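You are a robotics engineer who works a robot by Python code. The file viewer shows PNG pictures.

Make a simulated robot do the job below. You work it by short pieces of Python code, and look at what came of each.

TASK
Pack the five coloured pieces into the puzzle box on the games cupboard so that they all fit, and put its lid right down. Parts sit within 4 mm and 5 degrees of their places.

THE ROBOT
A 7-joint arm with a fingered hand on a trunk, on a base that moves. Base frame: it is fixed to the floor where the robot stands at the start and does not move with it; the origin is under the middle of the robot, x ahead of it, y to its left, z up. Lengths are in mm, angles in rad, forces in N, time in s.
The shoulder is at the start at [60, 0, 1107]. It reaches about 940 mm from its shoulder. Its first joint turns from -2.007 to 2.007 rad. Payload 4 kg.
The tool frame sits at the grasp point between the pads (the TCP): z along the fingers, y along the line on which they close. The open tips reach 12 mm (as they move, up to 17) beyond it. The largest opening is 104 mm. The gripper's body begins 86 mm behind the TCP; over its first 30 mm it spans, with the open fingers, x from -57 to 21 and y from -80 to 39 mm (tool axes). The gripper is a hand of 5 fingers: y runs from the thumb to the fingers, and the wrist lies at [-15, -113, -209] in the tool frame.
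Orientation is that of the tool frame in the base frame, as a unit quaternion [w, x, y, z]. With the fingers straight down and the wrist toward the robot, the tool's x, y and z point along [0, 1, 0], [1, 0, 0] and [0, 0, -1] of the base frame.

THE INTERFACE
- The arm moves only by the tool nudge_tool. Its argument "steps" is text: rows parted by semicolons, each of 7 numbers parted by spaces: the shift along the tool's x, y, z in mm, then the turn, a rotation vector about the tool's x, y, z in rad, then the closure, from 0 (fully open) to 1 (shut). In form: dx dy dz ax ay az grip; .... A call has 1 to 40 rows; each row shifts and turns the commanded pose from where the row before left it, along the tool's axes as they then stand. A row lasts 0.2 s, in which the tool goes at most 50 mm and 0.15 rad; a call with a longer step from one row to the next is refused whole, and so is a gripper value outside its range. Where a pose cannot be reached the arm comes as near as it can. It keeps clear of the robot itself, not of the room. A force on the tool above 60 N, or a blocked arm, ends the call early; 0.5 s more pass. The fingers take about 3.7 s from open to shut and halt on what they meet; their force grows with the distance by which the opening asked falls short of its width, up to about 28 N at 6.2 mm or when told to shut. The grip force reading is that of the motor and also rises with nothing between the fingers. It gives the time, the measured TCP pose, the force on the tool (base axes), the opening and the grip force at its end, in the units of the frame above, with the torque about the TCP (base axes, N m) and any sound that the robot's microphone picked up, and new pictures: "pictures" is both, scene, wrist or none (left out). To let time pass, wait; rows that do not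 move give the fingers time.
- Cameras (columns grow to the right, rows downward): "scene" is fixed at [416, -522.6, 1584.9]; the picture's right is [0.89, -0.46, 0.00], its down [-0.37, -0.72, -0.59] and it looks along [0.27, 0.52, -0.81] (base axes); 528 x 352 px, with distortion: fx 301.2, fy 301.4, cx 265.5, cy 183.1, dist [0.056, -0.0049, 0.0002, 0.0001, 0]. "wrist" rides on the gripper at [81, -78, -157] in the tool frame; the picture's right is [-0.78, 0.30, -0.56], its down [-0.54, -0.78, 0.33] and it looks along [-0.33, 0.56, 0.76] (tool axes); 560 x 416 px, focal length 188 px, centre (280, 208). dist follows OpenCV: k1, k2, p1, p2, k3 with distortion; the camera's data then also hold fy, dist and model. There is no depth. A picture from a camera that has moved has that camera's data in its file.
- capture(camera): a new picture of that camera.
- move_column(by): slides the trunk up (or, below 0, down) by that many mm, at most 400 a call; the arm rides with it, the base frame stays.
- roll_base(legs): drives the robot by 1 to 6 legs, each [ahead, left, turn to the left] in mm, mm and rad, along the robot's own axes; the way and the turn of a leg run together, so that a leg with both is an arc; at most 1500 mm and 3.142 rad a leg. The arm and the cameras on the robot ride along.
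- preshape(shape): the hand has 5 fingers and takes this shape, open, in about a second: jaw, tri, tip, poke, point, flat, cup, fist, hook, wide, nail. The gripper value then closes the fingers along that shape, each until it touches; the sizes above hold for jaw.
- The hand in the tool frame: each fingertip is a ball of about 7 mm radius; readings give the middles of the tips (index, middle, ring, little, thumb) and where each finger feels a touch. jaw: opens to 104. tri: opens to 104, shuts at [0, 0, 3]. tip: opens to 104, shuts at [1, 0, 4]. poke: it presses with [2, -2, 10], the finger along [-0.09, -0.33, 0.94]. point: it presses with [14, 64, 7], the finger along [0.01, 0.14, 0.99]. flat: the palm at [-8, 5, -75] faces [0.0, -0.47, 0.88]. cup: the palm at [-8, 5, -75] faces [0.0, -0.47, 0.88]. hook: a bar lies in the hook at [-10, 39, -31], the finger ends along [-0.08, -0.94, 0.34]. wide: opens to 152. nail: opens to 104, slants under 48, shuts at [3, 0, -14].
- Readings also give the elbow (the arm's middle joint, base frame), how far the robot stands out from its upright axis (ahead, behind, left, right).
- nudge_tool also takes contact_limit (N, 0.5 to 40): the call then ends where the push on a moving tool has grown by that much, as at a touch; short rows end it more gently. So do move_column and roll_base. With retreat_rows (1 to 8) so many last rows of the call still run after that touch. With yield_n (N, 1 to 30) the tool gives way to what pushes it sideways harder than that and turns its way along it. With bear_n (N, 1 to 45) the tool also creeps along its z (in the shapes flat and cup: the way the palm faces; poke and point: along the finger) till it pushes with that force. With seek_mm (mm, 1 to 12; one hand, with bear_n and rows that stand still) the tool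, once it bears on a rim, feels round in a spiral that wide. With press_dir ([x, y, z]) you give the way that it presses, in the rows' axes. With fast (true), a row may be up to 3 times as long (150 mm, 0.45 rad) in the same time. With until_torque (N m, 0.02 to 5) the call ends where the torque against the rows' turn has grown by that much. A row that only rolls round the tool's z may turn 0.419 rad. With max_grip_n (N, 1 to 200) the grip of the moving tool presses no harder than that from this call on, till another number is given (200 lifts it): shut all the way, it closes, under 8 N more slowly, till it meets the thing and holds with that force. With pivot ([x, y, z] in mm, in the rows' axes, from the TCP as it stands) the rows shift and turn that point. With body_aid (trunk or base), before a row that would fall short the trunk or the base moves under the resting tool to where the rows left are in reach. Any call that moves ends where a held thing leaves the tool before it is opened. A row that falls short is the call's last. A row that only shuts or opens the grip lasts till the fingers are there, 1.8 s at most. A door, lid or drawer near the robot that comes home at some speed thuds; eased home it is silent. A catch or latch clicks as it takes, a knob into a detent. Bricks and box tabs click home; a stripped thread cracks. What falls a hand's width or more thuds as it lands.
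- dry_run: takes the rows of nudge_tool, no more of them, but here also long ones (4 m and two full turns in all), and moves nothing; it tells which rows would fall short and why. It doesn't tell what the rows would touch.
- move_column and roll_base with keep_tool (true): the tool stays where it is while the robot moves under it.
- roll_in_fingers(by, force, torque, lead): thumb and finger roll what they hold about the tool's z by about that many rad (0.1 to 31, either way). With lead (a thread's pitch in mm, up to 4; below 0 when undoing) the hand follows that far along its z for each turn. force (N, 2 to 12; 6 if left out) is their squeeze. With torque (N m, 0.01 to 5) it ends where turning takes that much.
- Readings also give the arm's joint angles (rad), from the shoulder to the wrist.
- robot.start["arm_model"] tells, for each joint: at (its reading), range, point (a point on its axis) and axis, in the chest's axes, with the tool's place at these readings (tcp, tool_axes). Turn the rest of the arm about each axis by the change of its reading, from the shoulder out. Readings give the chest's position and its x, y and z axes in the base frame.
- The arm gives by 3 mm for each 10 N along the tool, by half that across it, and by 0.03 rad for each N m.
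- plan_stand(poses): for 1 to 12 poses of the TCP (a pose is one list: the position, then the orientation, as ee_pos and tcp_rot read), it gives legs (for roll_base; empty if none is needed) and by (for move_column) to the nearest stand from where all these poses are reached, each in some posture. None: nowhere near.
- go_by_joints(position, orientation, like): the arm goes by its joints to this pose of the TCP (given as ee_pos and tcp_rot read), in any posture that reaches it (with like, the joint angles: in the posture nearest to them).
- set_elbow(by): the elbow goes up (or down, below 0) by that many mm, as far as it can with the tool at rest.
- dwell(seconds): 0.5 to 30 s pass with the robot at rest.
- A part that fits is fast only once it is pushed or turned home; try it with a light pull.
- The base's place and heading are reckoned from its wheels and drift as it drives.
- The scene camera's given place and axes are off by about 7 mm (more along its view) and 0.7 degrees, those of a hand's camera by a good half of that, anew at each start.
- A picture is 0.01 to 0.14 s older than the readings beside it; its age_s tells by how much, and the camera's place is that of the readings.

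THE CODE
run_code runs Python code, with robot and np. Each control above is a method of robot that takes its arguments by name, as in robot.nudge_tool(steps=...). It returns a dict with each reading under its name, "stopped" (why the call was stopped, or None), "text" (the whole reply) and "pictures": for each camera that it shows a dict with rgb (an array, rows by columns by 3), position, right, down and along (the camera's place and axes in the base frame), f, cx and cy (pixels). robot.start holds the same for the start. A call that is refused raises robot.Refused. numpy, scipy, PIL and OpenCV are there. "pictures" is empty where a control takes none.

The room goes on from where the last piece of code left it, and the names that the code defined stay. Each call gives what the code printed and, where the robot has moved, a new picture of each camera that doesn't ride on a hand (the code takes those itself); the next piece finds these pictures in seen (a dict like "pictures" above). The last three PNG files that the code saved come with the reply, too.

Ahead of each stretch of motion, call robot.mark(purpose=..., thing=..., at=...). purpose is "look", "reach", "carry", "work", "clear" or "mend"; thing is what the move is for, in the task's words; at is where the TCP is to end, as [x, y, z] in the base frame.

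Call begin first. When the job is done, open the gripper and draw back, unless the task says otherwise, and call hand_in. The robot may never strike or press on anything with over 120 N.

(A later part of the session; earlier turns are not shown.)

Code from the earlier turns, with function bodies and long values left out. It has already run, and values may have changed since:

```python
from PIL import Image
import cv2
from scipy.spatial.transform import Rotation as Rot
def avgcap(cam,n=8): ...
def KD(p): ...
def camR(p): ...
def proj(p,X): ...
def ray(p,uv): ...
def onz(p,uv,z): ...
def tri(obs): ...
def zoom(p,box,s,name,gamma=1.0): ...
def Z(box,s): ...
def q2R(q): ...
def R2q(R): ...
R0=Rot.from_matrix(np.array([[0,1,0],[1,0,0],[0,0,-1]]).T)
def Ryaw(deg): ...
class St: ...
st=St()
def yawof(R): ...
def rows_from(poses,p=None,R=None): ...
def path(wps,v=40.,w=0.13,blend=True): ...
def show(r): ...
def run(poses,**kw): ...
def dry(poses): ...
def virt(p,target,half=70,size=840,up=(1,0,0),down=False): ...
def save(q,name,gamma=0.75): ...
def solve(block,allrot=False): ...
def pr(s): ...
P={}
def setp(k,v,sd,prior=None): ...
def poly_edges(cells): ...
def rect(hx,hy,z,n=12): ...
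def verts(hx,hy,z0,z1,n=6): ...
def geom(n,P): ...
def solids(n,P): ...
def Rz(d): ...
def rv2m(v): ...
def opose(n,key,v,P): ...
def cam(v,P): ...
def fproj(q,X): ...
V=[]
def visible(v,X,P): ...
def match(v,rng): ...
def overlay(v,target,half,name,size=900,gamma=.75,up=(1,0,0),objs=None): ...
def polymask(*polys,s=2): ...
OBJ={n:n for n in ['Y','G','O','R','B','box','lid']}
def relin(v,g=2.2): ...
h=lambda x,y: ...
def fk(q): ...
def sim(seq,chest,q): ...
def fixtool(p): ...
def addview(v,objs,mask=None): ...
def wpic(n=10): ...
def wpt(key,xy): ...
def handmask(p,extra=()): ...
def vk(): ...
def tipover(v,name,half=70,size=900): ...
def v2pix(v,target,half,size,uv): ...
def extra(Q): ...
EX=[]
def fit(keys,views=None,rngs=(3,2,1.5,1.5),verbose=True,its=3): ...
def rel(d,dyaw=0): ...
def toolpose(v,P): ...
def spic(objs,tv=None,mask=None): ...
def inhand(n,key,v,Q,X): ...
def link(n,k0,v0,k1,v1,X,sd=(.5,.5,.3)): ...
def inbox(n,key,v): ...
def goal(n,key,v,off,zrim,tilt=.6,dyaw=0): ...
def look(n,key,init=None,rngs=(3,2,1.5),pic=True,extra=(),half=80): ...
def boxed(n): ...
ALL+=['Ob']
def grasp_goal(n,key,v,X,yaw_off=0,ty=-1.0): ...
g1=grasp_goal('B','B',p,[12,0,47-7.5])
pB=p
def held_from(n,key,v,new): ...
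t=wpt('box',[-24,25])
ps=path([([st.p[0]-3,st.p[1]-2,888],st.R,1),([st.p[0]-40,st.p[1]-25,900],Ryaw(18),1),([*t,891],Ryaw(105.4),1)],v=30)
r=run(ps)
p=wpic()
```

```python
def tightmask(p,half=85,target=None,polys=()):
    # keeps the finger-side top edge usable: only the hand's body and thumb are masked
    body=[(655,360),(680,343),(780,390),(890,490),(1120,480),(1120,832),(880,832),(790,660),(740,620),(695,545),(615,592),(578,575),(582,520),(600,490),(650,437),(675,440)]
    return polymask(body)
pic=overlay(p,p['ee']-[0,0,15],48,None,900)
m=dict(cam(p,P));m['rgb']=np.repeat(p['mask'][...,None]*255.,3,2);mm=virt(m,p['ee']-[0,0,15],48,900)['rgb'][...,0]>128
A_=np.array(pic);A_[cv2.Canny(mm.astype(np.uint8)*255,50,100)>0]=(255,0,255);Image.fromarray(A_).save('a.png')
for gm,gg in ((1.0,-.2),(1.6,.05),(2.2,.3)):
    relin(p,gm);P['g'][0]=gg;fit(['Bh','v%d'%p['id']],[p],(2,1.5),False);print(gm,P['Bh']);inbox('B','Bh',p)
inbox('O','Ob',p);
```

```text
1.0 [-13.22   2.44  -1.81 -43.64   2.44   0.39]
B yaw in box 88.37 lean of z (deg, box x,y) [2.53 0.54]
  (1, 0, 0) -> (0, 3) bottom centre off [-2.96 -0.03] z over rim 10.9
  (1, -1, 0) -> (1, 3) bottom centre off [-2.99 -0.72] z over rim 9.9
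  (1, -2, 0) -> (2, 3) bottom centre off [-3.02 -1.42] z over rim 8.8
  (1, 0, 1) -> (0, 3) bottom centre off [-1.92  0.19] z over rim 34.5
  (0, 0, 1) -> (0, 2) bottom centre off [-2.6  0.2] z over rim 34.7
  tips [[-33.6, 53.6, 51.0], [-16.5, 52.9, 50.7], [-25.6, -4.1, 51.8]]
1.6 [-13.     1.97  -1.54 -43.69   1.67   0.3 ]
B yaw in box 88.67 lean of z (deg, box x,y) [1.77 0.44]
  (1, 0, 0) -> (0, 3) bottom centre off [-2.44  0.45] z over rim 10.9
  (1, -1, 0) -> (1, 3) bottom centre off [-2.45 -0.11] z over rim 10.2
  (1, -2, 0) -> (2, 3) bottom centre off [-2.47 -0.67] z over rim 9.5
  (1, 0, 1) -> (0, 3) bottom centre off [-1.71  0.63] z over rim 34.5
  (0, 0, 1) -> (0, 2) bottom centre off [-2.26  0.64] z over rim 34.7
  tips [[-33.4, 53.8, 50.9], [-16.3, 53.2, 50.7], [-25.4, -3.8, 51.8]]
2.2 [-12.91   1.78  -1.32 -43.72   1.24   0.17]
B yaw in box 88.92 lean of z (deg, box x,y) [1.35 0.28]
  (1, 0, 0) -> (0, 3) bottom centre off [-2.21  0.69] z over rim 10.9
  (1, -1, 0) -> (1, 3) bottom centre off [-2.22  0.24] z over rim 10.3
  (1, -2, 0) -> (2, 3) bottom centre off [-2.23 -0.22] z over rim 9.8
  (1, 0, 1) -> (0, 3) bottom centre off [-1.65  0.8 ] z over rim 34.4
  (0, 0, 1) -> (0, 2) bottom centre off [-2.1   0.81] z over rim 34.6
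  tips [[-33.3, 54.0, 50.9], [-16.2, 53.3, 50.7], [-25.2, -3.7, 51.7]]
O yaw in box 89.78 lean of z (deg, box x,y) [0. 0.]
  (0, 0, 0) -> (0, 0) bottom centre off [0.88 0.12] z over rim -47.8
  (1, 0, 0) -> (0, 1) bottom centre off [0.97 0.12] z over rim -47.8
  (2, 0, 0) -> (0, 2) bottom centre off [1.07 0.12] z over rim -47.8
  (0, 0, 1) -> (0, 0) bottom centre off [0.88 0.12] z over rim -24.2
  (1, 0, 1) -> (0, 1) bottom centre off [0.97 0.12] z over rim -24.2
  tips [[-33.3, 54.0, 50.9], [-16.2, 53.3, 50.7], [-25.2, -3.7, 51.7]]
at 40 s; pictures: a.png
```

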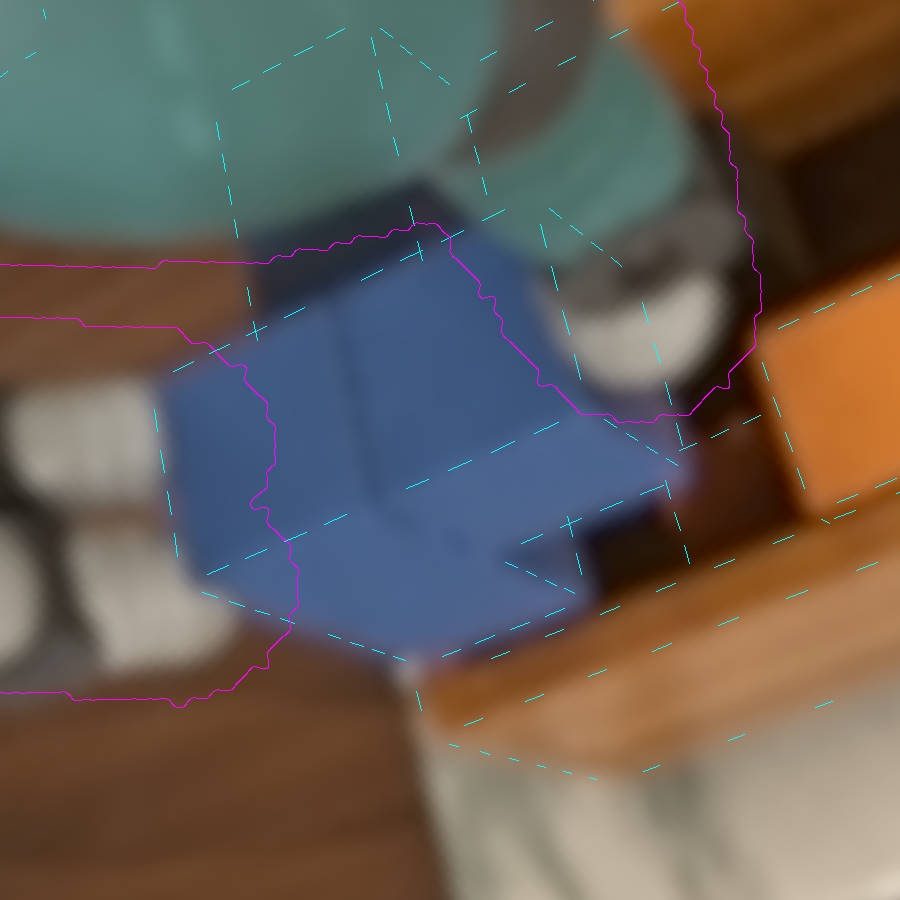

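```python
g1=goal('B','Bh',p,(0.1,-0.6),2.5,tilt=.8)
r=run(path([(*g1,1)],v=5),contact_limit=2.5)
p=look('B','B2h','Bh')
```

```text
t 41.2 stop None p [668.7, 15.3, 883.9] err [ 0.24 -0.5   1.26] yaw 106.6 z [0.02, 0.003, -1.0] F [0.2, -0.5, 0.2] T [-0.02, 0.04, 0.05] w 41.3 gf 11.9
W 13 tool from cam [666.45  16.31 883.69] read [668.7  15.3 883.9] cmd [668.46  15.8  882.64] tips [[8.3, 28.3, 3.8], [-8.8, 27.6, 4.0], [0.1, -30.4, 2.9]]
res px [(237, 0.14), (15, 0.12)]
B2h [-12.91, 1.59, -1.17, -43.7, 1.38, 0.24] +- [0.24, 0.23, 0.31, 0.28, 0.32, 0.34]
v15 [0.8785, -0.0045, 0.3401, 0.0003, -0.0003, -0.0003] +- [0.18, 0.13, 0.33, 0.0, 0.0, 0.0]
B yaw in box 89.93 lean of z (deg, box x,y) [0.31 0.31]
  (1, 0, 0) -> (0, 3) bottom centre off [ 0.2  -0.64] z over rim 2.3
  (1, -1, 0) -> (1, 3) bottom centre off [ 0.2  -0.67] z over rim 2.2
  (1, -2, 0) -> (2, 3) bottom centre off [ 0.2 -0.7] z over rim 2.0
  (1, 0, 1) -> (0, 3) bottom centre off [ 0.33 -0.51] z over rim 25.8
  (0, 0, 1) -> (0, 2) bottom centre off [ 0.3  -0.51] z over rim 26.0
  tips [[-32.1, 52.5, 42.1], [-15.0, 52.1, 42.3], [-22.8, -6.1, 43.3]]
at 41 s; pictures: scene, a.png
```

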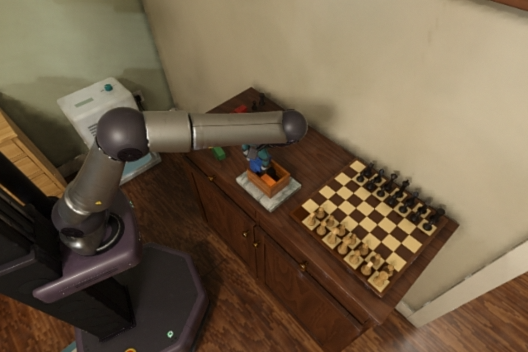

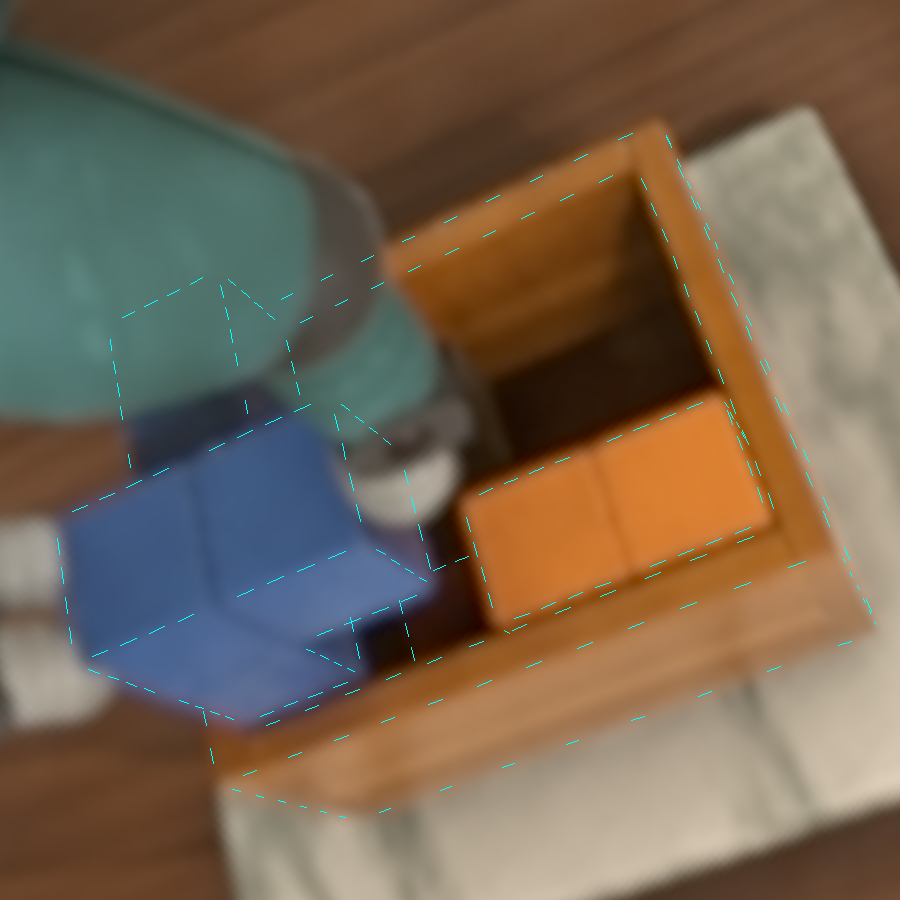

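```python
gs=[goal('B','B2h',p,o,z,tilt=0) for o,z in(((0.1,-0.6),-5),((0,0.7),-19),((0,0.7),-31.3))]
r=run(path([(*g,1) for g in gs],v=4),contact_limit=2.5)
p=look('B','B3h','B2h')
```

```text
t 42.5 stop stopped in row 4: the force on the tool changed by as much as was asked; the commanded pose now lies on the row's line, as far along as the tool got p [668.4, 16.0, 880.7] err [ 0.52 -0.98 31.59] yaw 106.7 z [0.02, 0.003, -1.0] F [-1.9, 0.4, 1.1] T [-0.03, 0.01, 0.05] w 41.5 gf 12.0
clock: 42.5
ee_pos: [668.4, 16.0, 880.7]
tcp_rot: [0.01, -0.145, 0.989, 0.0]
force: [-1.9, 0.4, 1.1]
torque: [-0.03, 0.01, 0.05]
grip_width: 41.5
gripper_force: 12.0
shape: tri
fingertips: [[8.3, 28.3, 3.8], [-8.8, 27.6, 4.0], [-24.5, -4.0, -64.7], [-36.7, -5.8, -70.3], [0.8, -30.4, 3.1]]
touch: [[9.7, 23.0, 3.4], [-9.3, 22.7, 4.3], -, -, [1.4, -24.3, 2.6]]
joint angles: [0.457, 0.663, 0.347, 1.194, 0.377, 1.585, -2.068]
elbow: [359.4, -50.3, 1183.4]
joints allow a turn about the tool's z of: [1.92, -0.698]
trunk travel left (down, up): [-487.0, 503.0]
robot x, y, heading: [110.0, 47.1, 0.002]
stands out: [655.0, 276.0, 277.0, 276.0]
chest position: [119.6, 48.0, 908.7]
chest axes: [[0.9999, -0.0006, -0.0122], [0.0005, 1.0, -0.0037], [0.0122, 0.0037, 0.9999]]
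stopped in row 4: the force on the tool changed by as much as was asked; the commanded pose now lies on the row's line, as far along as the tool got
W 14 tool from cam [666.83  16.06 880.2 ] read [668.4  16.  880.7] cmd [668.4  16.  880.7] tips [[8.3, 28.3, 3.8], [-8.8, 27.6, 4.0], [0.8, -30.4, 3.1]]
res px [(240, 0.16), (15, 0.12)]
B3h [-12.95, 1.54, -1.26, -43.79, 1.12, 0.41] +- [0.25, 0.23, 0.32, 0.28, 0.32, 0.35]
v16 [0.4742, 0.9597, 0.6063, -0.0005, -0.0001, -0.0001] +- [0.18, 0.12, 0.32, 0.0, 0.0, 0.0]
B yaw in box 89.88 lean of z (deg, box x,y) [0.02 0.41]
  (1, 0, 0) -> (0, 3) bottom centre off [0.46 0.05] z over rim -1.1
  (1, -1, 0) -> (1, 3) bottom centre off [0.46 0.  ] z over rim -1.1
  (1, -2, 0) -> (2, 3) bottom centre off [ 0.46 -0.05] z over rim -1.1
  (1, 0, 1) -> (0, 3) bottom centre off [0.47 0.22] z over rim 22.4
  (0, 0, 1) -> (0, 2) bottom centre off [0.43 0.22] z over rim 22.6
  tips [[-31.9, 53.2, 38.9], [-14.8, 52.8, 39.1], [-23.3, -5.4, 39.8]]
at 42 s; pictures: scene, a.png
```

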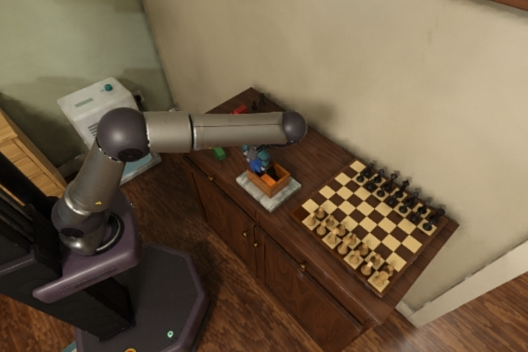

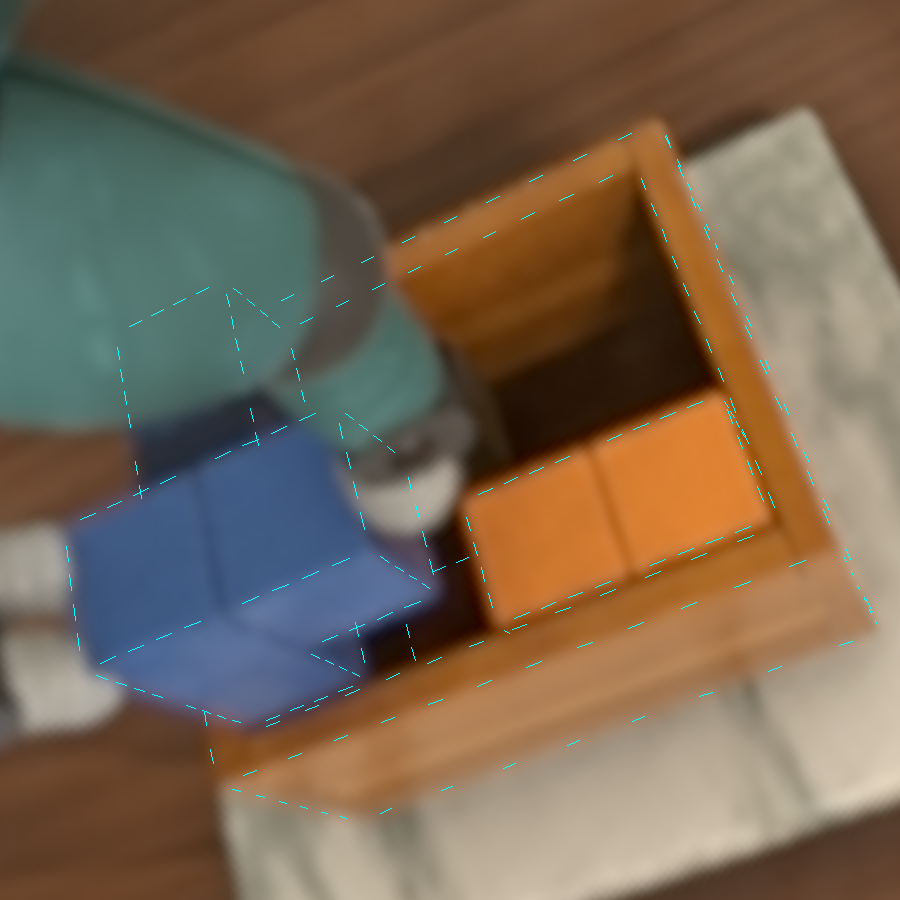

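```python
gs=[goal('B','B3h',p,o,z,tilt=0) for o,z in(((-0.6,-0.3),-0.3),((-0.6,-0.3),-6),((-0.6,0.6),-19))]
ps=[(*gs[0],1),(*gs[0],1)]
sv=(st.p,st.R);st.p,st.R=gs[0];ps+=path([(*g,1) for g in gs[1:]],v=4);st.p,st.R=sv
r=run(ps,contact_limit=3)
p=look('B','B4h','B3h')
```

```text
t 44.5 stop None p [668.2, 16.5, 862.8] err [0.94 0.31 0.04] yaw 106.6 z [0.018, 0.003, -1.0] F [-0.3, -1.5, 1.0] T [-0.02, 0.04, 0.0] w 41.5 gf 12.3
W 15 tool from cam [666.69  16.33 863.38] read [668.2  16.5 862.8] cmd [667.26  16.19 862.76] tips [[8.3, 28.3, 3.8], [-8.8, 27.6, 4.0], [0.2, -29.6, 3.1]]
res px [(229, 0.16), (15, 0.12)]
B4h [-13.07, 1.31, -1.05, -43.79, 1.31, 0.41] +- [0.29, 0.25, 0.34, 0.28, 0.34, 0.35]
v17 [0.3394, 0.2389, -0.1361, -0.0011, 0.0003, -0.001] +- [0.16, 0.11, 0.31, 0.0, 0.0, 0.0]
B yaw in box 90.01 lean of z (deg, box x,y) [0.22 0.49]
  (1, 0, 0) -> (0, 3) bottom centre off [ 0.24 -0.47] z over rim -18.7
  (1, -1, 0) -> (1, 3) bottom centre off [ 0.24 -0.47] z over rim -18.8
  (1, -2, 0) -> (2, 3) bottom centre off [ 0.24 -0.47] z over rim -18.8
  (1, 0, 1) -> (0, 3) bottom centre off [ 0.33 -0.27] z over rim 4.9
  (0, 0, 1) -> (0, 2) bottom centre off [ 0.34 -0.27] z over rim 5.1
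  tips [[-32.3, 52.8, 21.3], [-15.2, 52.4, 21.5], [-23.1, -4.9, 22.3]]
at 44 s; pictures: scene, a.png
```

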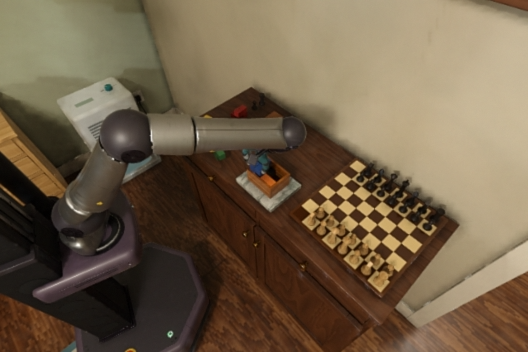

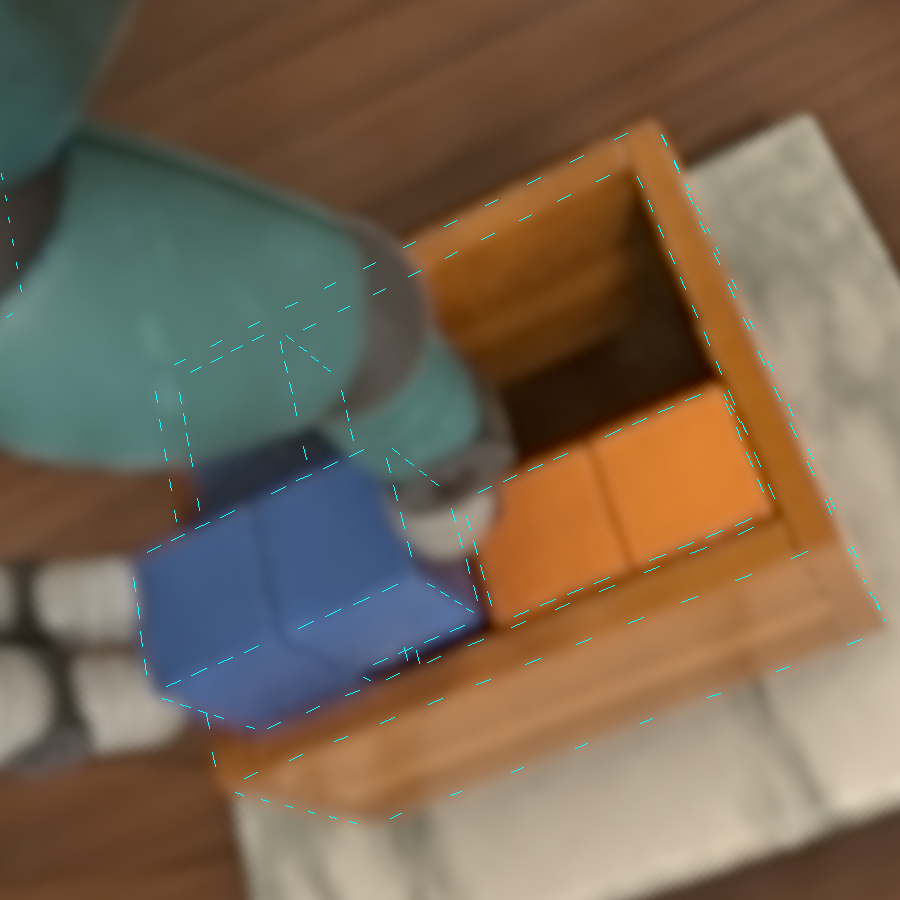

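```python
ps=path([(st.p+[-0.2,0,-12.3],st.R,1)],v=3);ps+=[ps[-1]]*2
r=run(ps,contact_limit=3);print(r.get('mean force'))
p=look('B','B5h','B4h')
```

```text
t 46.4 stop None p [667.4, 15.5, 850.4] err [ 0.34 -0.69 -0.06] yaw 106.6 z [0.019, 0.007, -1.0] F [-1.3, -1.0, 1.4] T [0.01, 0.0, -0.06] w 41.5 gf 11.5
[-0.52, -2.18, 0.79]
W 16 tool from cam [665.78  16.09 849.88] read [667.4  15.5 850.4] cmd [667.06  16.19 850.46] tips [[8.3, 28.3, 3.8], [-9.1, 27.6, 3.9], [0.2, -29.6, 3.1]]
res px [(220, 0.18), (15, 0.12)]
B5h [-13.03, 1.41, -1.04, -43.82, 1.26, 0.46] +- [0.33, 0.29, 0.36, 0.28, 0.35, 0.37]
v18 [0.6814, 0.8665, 0.3808, 0.0004, 0.0002, -0.0011] +- [0.15, 0.1, 0.28, 0.0, 0.0, 0.0]
B yaw in box 90.21 lean of z (deg, box x,y) [0.18 0.34]
  (1, 0, 0) -> (0, 3) bottom centre off [-0.36  0.23] z over rim -31.7
  (1, -1, 0) -> (1, 3) bottom centre off [-0.36  0.32] z over rim -31.7
  (1, -2, 0) -> (2, 3) bottom centre off [-0.36  0.4 ] z over rim -31.8
  (1, 0, 1) -> (0, 3) bottom centre off [-0.28  0.37] z over rim -8.1
  (0, 0, 1) -> (0, 2) bottom centre off [-0.19  0.37] z over rim -8.0
  tips [[-32.8, 53.3, 8.5], [-15.4, 53.0, 8.7], [-23.5, -4.4, 9.2]]
at 46 s; pictures: scene, a.png
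```

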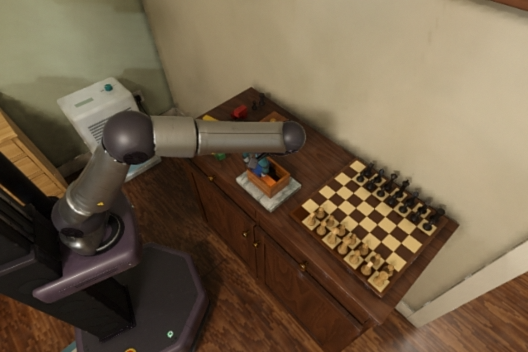

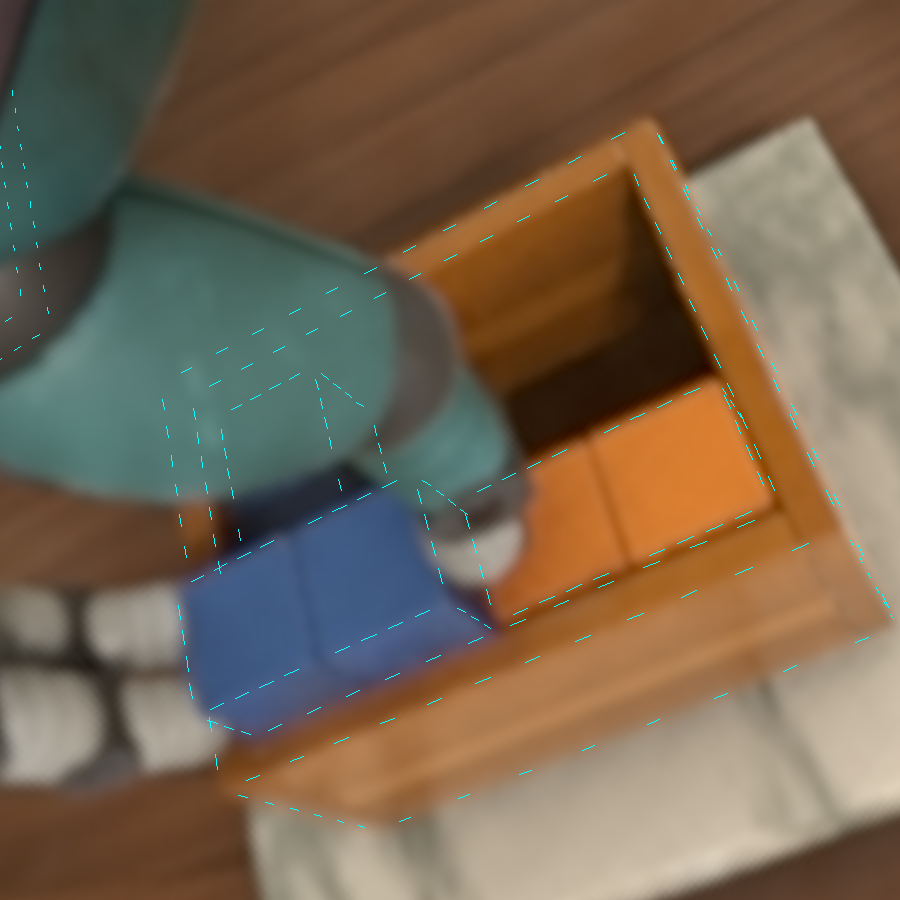

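```python
def release(name,g0=.42,g1=.36,up=32):
    robot.mark(purpose='clear',thing=name,at=[*st.p[:2],st.p[2]+up])
    ps=[(st.p,st.R,g0)];st.g=g0
    ps+=path([(st.p+[0,0,up],st.R,g1)],v=20)
    r=run(ps);print([l for l in r['text'].split('\n') if 'sound' in l or 'touch' in l]);return r
release('blue piece')
p=look('B',boxed('B'),extra=['Ob']);inbox('O','Ob',p);
```

```text
t 48.3 stop None p [667.2, 16.7, 881.6] err [ 0.14  0.51 -0.86] yaw 106.7 z [0.019, 0.007, -1.0] F [0.1, -0.1, 0.0] T [0.01, -0.03, 0.02] w 66.3 gf 0.0
[]
W 17 tool from cam [664.81  17.48 881.55] read [667.2  16.7 881.6] cmd [667.06  16.19 882.46] tips [[8.1, 39.1, 4.0], [-9.6, 40.2, 4.1], [-0.1, -40.7, 2.8]]
res px [(224, 0.16), (15, 0.12)]
Bb [670.29, 3.62, 106.69, 790.31] +- [0.43, 0.34, 0.97, 0.5]
v19 [1.6142, -0.3785, 0.554, -0.0005, -0.0002, 0.0004] +- [0.17, 0.12, 0.27, 0.0, 0.0, 0.0]
Ob [683.6, -41.37, 105.37, 790.15] +- [0.37, 0.48, 1.21, 0.5]
B yaw in box 91.28 lean of z (deg, box x,y) [0. 0.]
  (1, 0, 0) -> (0, 3) bottom centre off [-0.34 -0.69] z over rim -47.6
  (1, -1, 0) -> (1, 3) bottom centre off [-0.35 -0.16] z over rim -47.6
  (1, -2, 0) -> (2, 3) bottom centre off [-0.36  0.38] z over rim -47.6
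  (1, 0, 1) -> (0, 3) bottom centre off [-0.34 -0.69] z over rim -24.1
  (0, 0, 1) -> (0, 2) bottom centre off [ 0.19 -0.69] z over rim -24.1
  tips [[-32.9, 64.2, 40.1], [-15.2, 65.8, 40.4], [-22.9, -15.3, 41.3]]
O yaw in box 89.96 lean of z (deg, box x,y) [0. 0.]
  (0, 0, 0) -> (0, 0) bottom centre off [1.07 0.42] z over rim -47.8
  (1, 0, 0) -> (0, 1) bottom centre off [1.09 0.42] z over rim -47.8
  (2, 0, 0) -> (0, 2) bottom centre off [1.1  0.42] z over rim -47.8
  (0, 0, 1) -> (0, 0) bottom centre off [1.07 0.42] z over rim -24.2
  (1, 0, 1) -> (0, 1) bottom centre off [1.09 0.42] z over rim -24.2
  tips [[-32.9, 64.2, 40.1], [-15.2, 65.8, 40.4], [-22.9, -15.3, 41.3]]
at 48 s; pictures: scene, a.png
```

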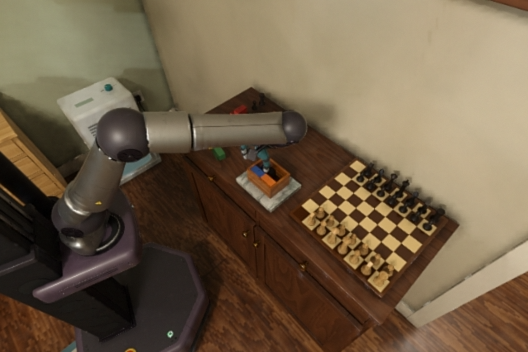

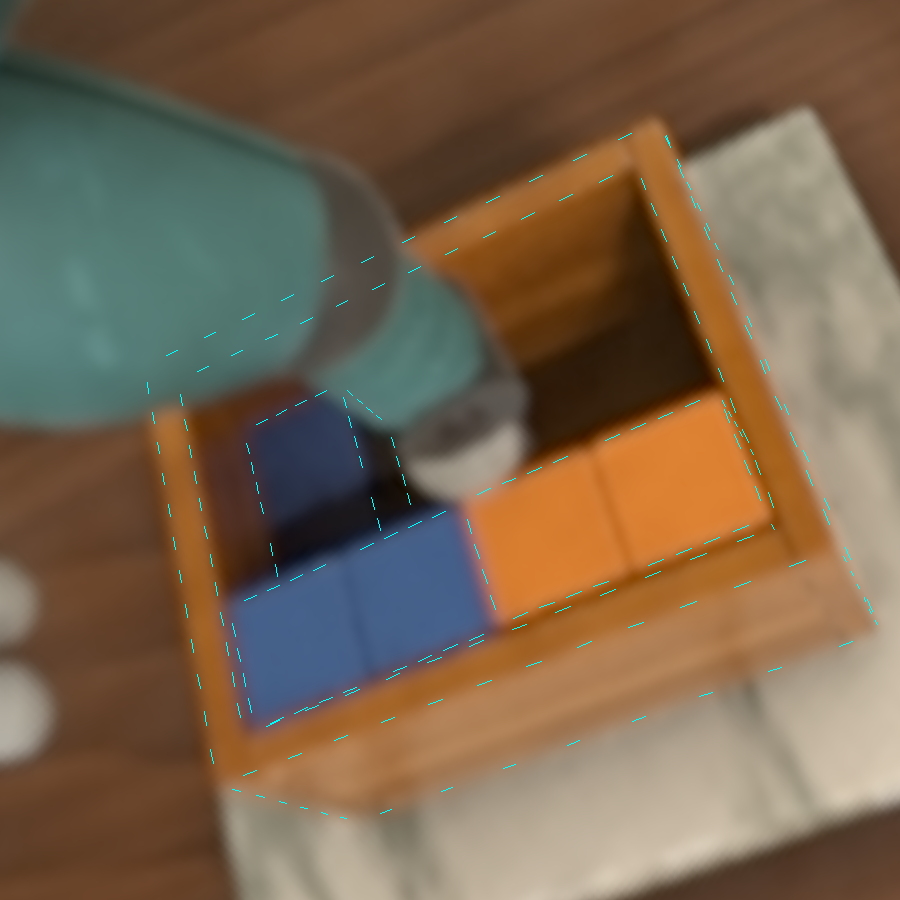

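```python
t=wpt('G',[36,0]);print(t,P['G'])
robot.mark(purpose='reach',thing='green piece',at=[*t,807])
ps=path([([t[0]+4,t[1]-8,868],Ryaw(95),0.33),([t[0],t[1]+1,831],Ryaw(P['G'][2]+180.2),0.33)],v=30);dry(ps)
r=run(ps)
p=wpic();addview(p,OBJ,handmask(p))
fit(['G','v%d'%p['id']],[p],(3,2,1.5))
tipover(p,'a.png');zoom(p,(0,0,560,416),2,'b.png',0.8)
```

```text
[598.33 181.3 ] [595.97 217.22 -86.24]
every row is in reach
fingertips at the last pose, as now bent (base frame): [[587.0, 222.0, 829.0], [605.0, 223.0, 829.0], [624.0, 177.0, 888.0], [635.0, 177.0, 894.0], [601.0, 142.0, 829.0]]
t 50.5 stop None p [598.5, 184.5, 833.8] err [0.17 2.2  2.8 ] yaw 93.9 z [-0.004, 0.004, -1.0] F [0.4, 0.5, -0.3] T [-0.03, -0.01, 0.01] w 69.5 gf 0.1
W 18 tool from cam [596.34 184.94 832.33] read [598.5 184.5 833.8] cmd [598.33 182.3  831.  ] tips [[9.2, 43.1, 4.0], [-8.4, 40.4, 4.4], [0.1, -41.9, 2.6]]
res px [(68, 0.15), (15, 0.12)]
G [595.52, 217.45, -85.84] +- [0.91, 0.58, 1.21]
v20 [1.5851, 0.2053, 0.4178, -0.0007, -0.0016, -0.0003] +- [0.42, 0.4, 0.41, 0.0, 0.0, 0.0]
at 50 s; pictures: scene, a.png, b.png
```

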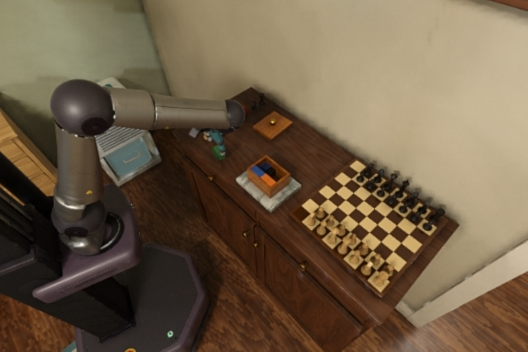

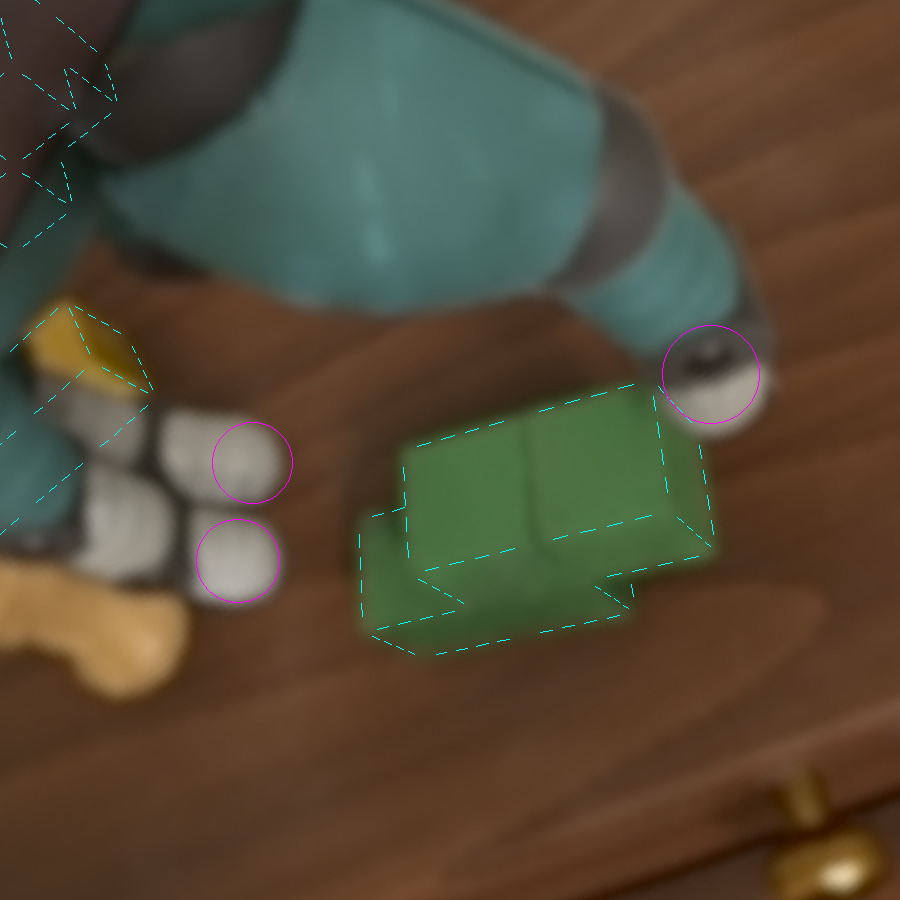

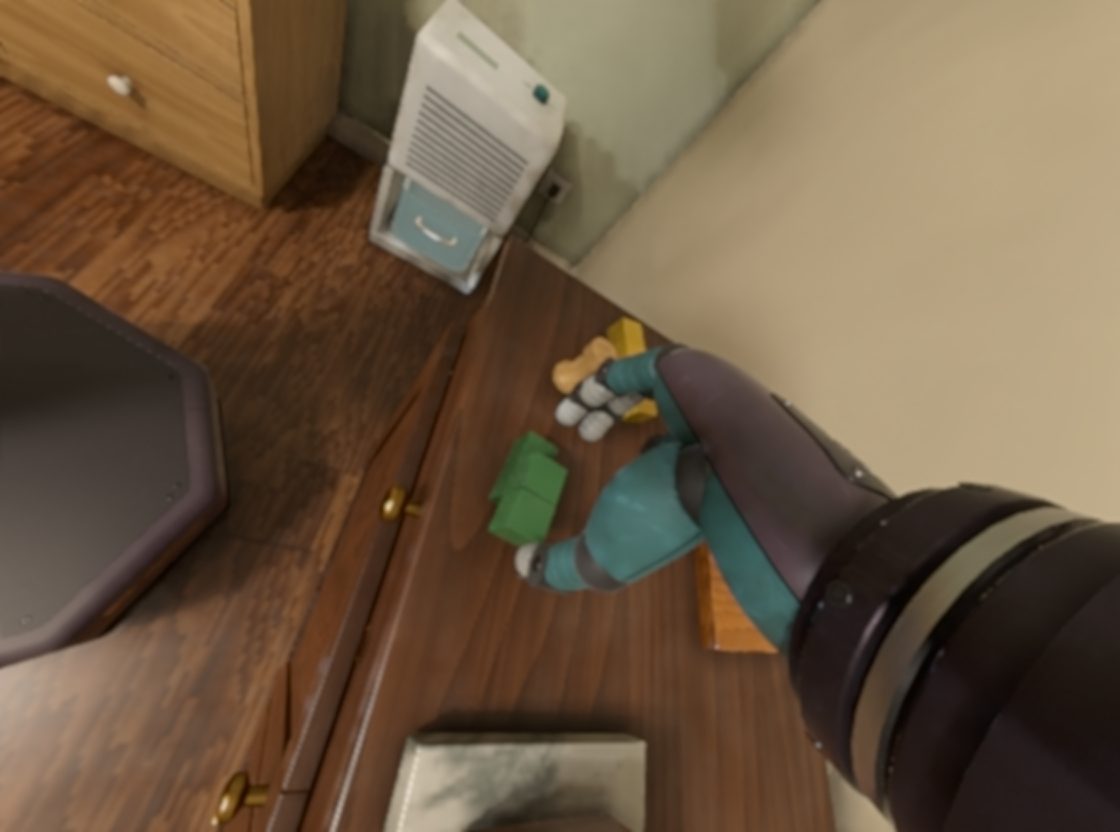

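```python
fit(['G','v%d'%p['id']],[v for v in V if 'dist' not in v],(1.5,),True,2)
g1=grasp_goal('G','G',p,[36,0,47-7.5],180,ty=-0.7)
r=run(path([(g1[0]+[0,0,14],g1[1],0.36),(*g1,0.42)],v=8),contact_limit=5)
if not r['stopped']:
    r=run([(st.p,st.R,1.0)],max_grip_n=12);print(r.get('touch'))
p=wpic();OBJ['G']='G2';setp('G2',P['G'],np.array([2,2,1.]));addview(p,OBJ,handmask(p));pG=p
fit(['G2','v%d'%p['id']],[p],(3,2,1.5));print(inhand('G','G2',p,P,np.array([36,0,47.])))
tipover(p,'a.png')
```

```text
res px [(115, 0.15), (419, 0.15), (423, 0.15), (252, 0.15), (319, 0.15), (276, 0.15), (234, 0.15), (182, 0.15), (179, 0.15), (201, 0.15), (122, 0.15), (87, 0.15), (253, 0.16), (252, 0.15), (268, 0.15), (250, 0.15), (242, 0.18), (245, 0.15), (68, 0.16), (15, 0.12)]
G [595.81, 217.22, -86.06] +- [0.07, 0.07, 0.11]
v20 [1.7343, 0.1319, 0.3539, -0.0006, -0.0015, 0.0] +- [0.3, 0.33, 0.41, 0.0, 0.0, 0.0]
grasp shift [  0.15  -3.08 -25.01] [-0.21 -0.16 -0.09]
t 52.2 stop None p [599.4, 179.8, 806.0] err [0.91 0.57 0.01] yaw 93.9 z [-0.004, 0.004, -1.0] F [0.3, 0.3, -0.8] T [-0.04, -0.04, -0.01] w 60.9 gf 0.1
t 53.8 stop None p [599.0, 179.5, 806.2] err [0.51 0.27 0.21] yaw 93.9 z [-0.004, 0.004, -1.0] F [-0.3, 0.5, -0.9] T [0.02, 0.01, 0.02] w 40.4 gf 11.8
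[[8.7, 21.8, 3.8], [-7.5, 22.2, 3.9], None, None, [0.0, -25.1, 2.5]]
W 19 tool from cam [598.02 181.76 806.47] read [599.  179.5 806.2] cmd [598.49 179.23 805.99] tips [[8.9, 27.0, 4.2], [-7.7, 27.0, 4.2], [0.1, -30.9, 3.0]]
res px [(42, 0.14), (15, 0.12)]
G2 [595.7, 216.92, -86.06] +- [0.78, 1.23, 0.88]
v21 [0.3052, -0.1585, 0.1153, 0.0005, 0.0002, -0.0009] +- [0.43, 0.47, 0.43, 0.0, 0.0, 0.0]
[ 0.21 -0.58 -4.59]
at 54 s; pictures: scene, a.png
```

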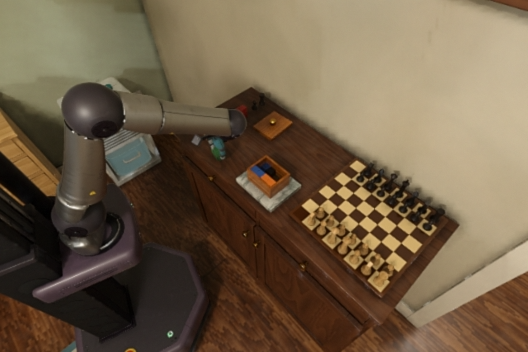

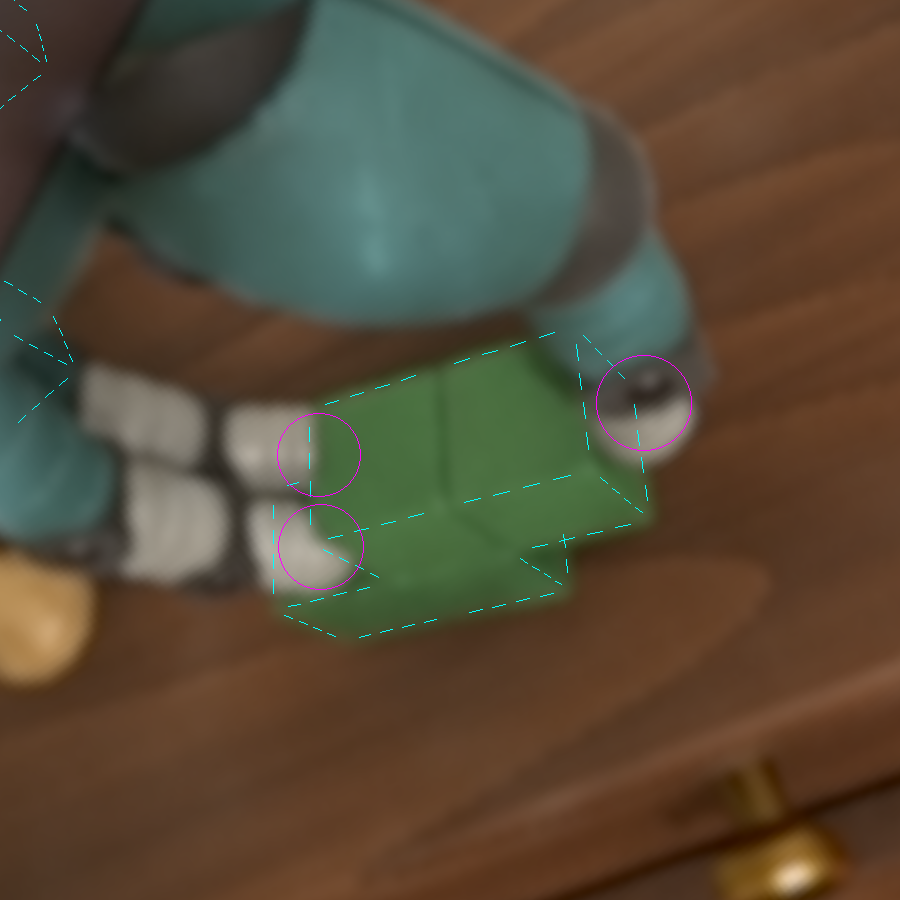

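```python
held_from('G','G2',pG,'Gh')
t=wpt('box',[2,21.5])
robot.mark(purpose='carry',thing='green piece',at=[*t,849])
ps=path([([st.p[0],st.p[1],862],st.R,1),([630,128,895],Ryaw(20),1),([*t,890],Ryaw(-74.5),1)],v=30,w=.135);dry(ps)
r=run(ps);print(r.get('touch'),r['joint angles'])
p=wpic();OBJ['G']='Gh';addview(p,OBJ,handmask(p))
EX.append(link('G','G2',pG,'Gh',p,[36,0,39.5],(.6,1,.4)))
fit(['Gh','v%d'%p['id']],[p],(4,3,2,1.5));inbox('G','Gh',p)
overlay(p,[*P['box'][:2],845],85,'a.png');zoom(p,(0,0,560,416),2,'b.png',0.8)
```

```text
every row is in reach
fingertips at the last pose, as now bent (base frame): [[708.0, -3.0, 886.0], [692.0, -8.0, 886.0], [667.0, 20.0, 951.0], [656.0, 18.0, 956.0], [684.0, 50.0, 887.0]]
t 59.4 stop None p [692.3, 21.2, 890.3] err [-0.18  0.9   0.3 ] yaw -74.7 z [-0.003, 0.008, -1.0] F [-0.7, -0.3, -0.6] T [0.01, 0.0, -0.03] w 40.4 gf 11.7
[[8.6, 22.3, 3.7], [-8.2, 21.7, 3.4], None, None, [0.0, -25.0, 3.7]] [-0.365, 0.436, -0.279, 1.499, -0.56, 1.168, 1.635]
W 20 tool from cam [691.21  19.61 889.17] read [692.3  21.2 890.3] cmd [692.48  20.3  890.  ] tips [[8.9, 27.0, 4.2], [-7.7, 27.0, 4.2], [0.1, -30.9, 3.0]]
res px [(95, 0.15), (18, 0.11)]
Gh [35.23, 1.42, 179.27, -42.58, 2.39, 0.24] +- [2.17, 2.15, 2.07, 1.82, 2.19, 2.78]
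v22 [-2.0596, 2.0044, -0.3089, 0.0004, 0.0006, 0.0012] +- [0.18, 0.2, 0.31, 0.0, 0.0, 0.0]
G yaw in box 89.22 lean of z (deg, box x,y) [-2.2  -0.61]
  (0, 0, 0) -> (1, 1) bottom centre off [0.38 0.7 ] z over rim 8.1
  (1, 0, 0) -> (1, 2) bottom centre off [0.71 0.7 ] z over rim 8.4
  (1, 0, 1) -> (1, 2) bottom centre off [-0.2   0.45] z over rim 31.9
  (2, 0, 1) -> (1, 3) bottom centre off [0.13 0.44] z over rim 32.2
  tips [[8.0, -3.3, 46.5], [-8.6, -3.3, 46.6], [-0.7, 54.6, 48.2]]
at 59 s; pictures: scene, a.png, b.png
```

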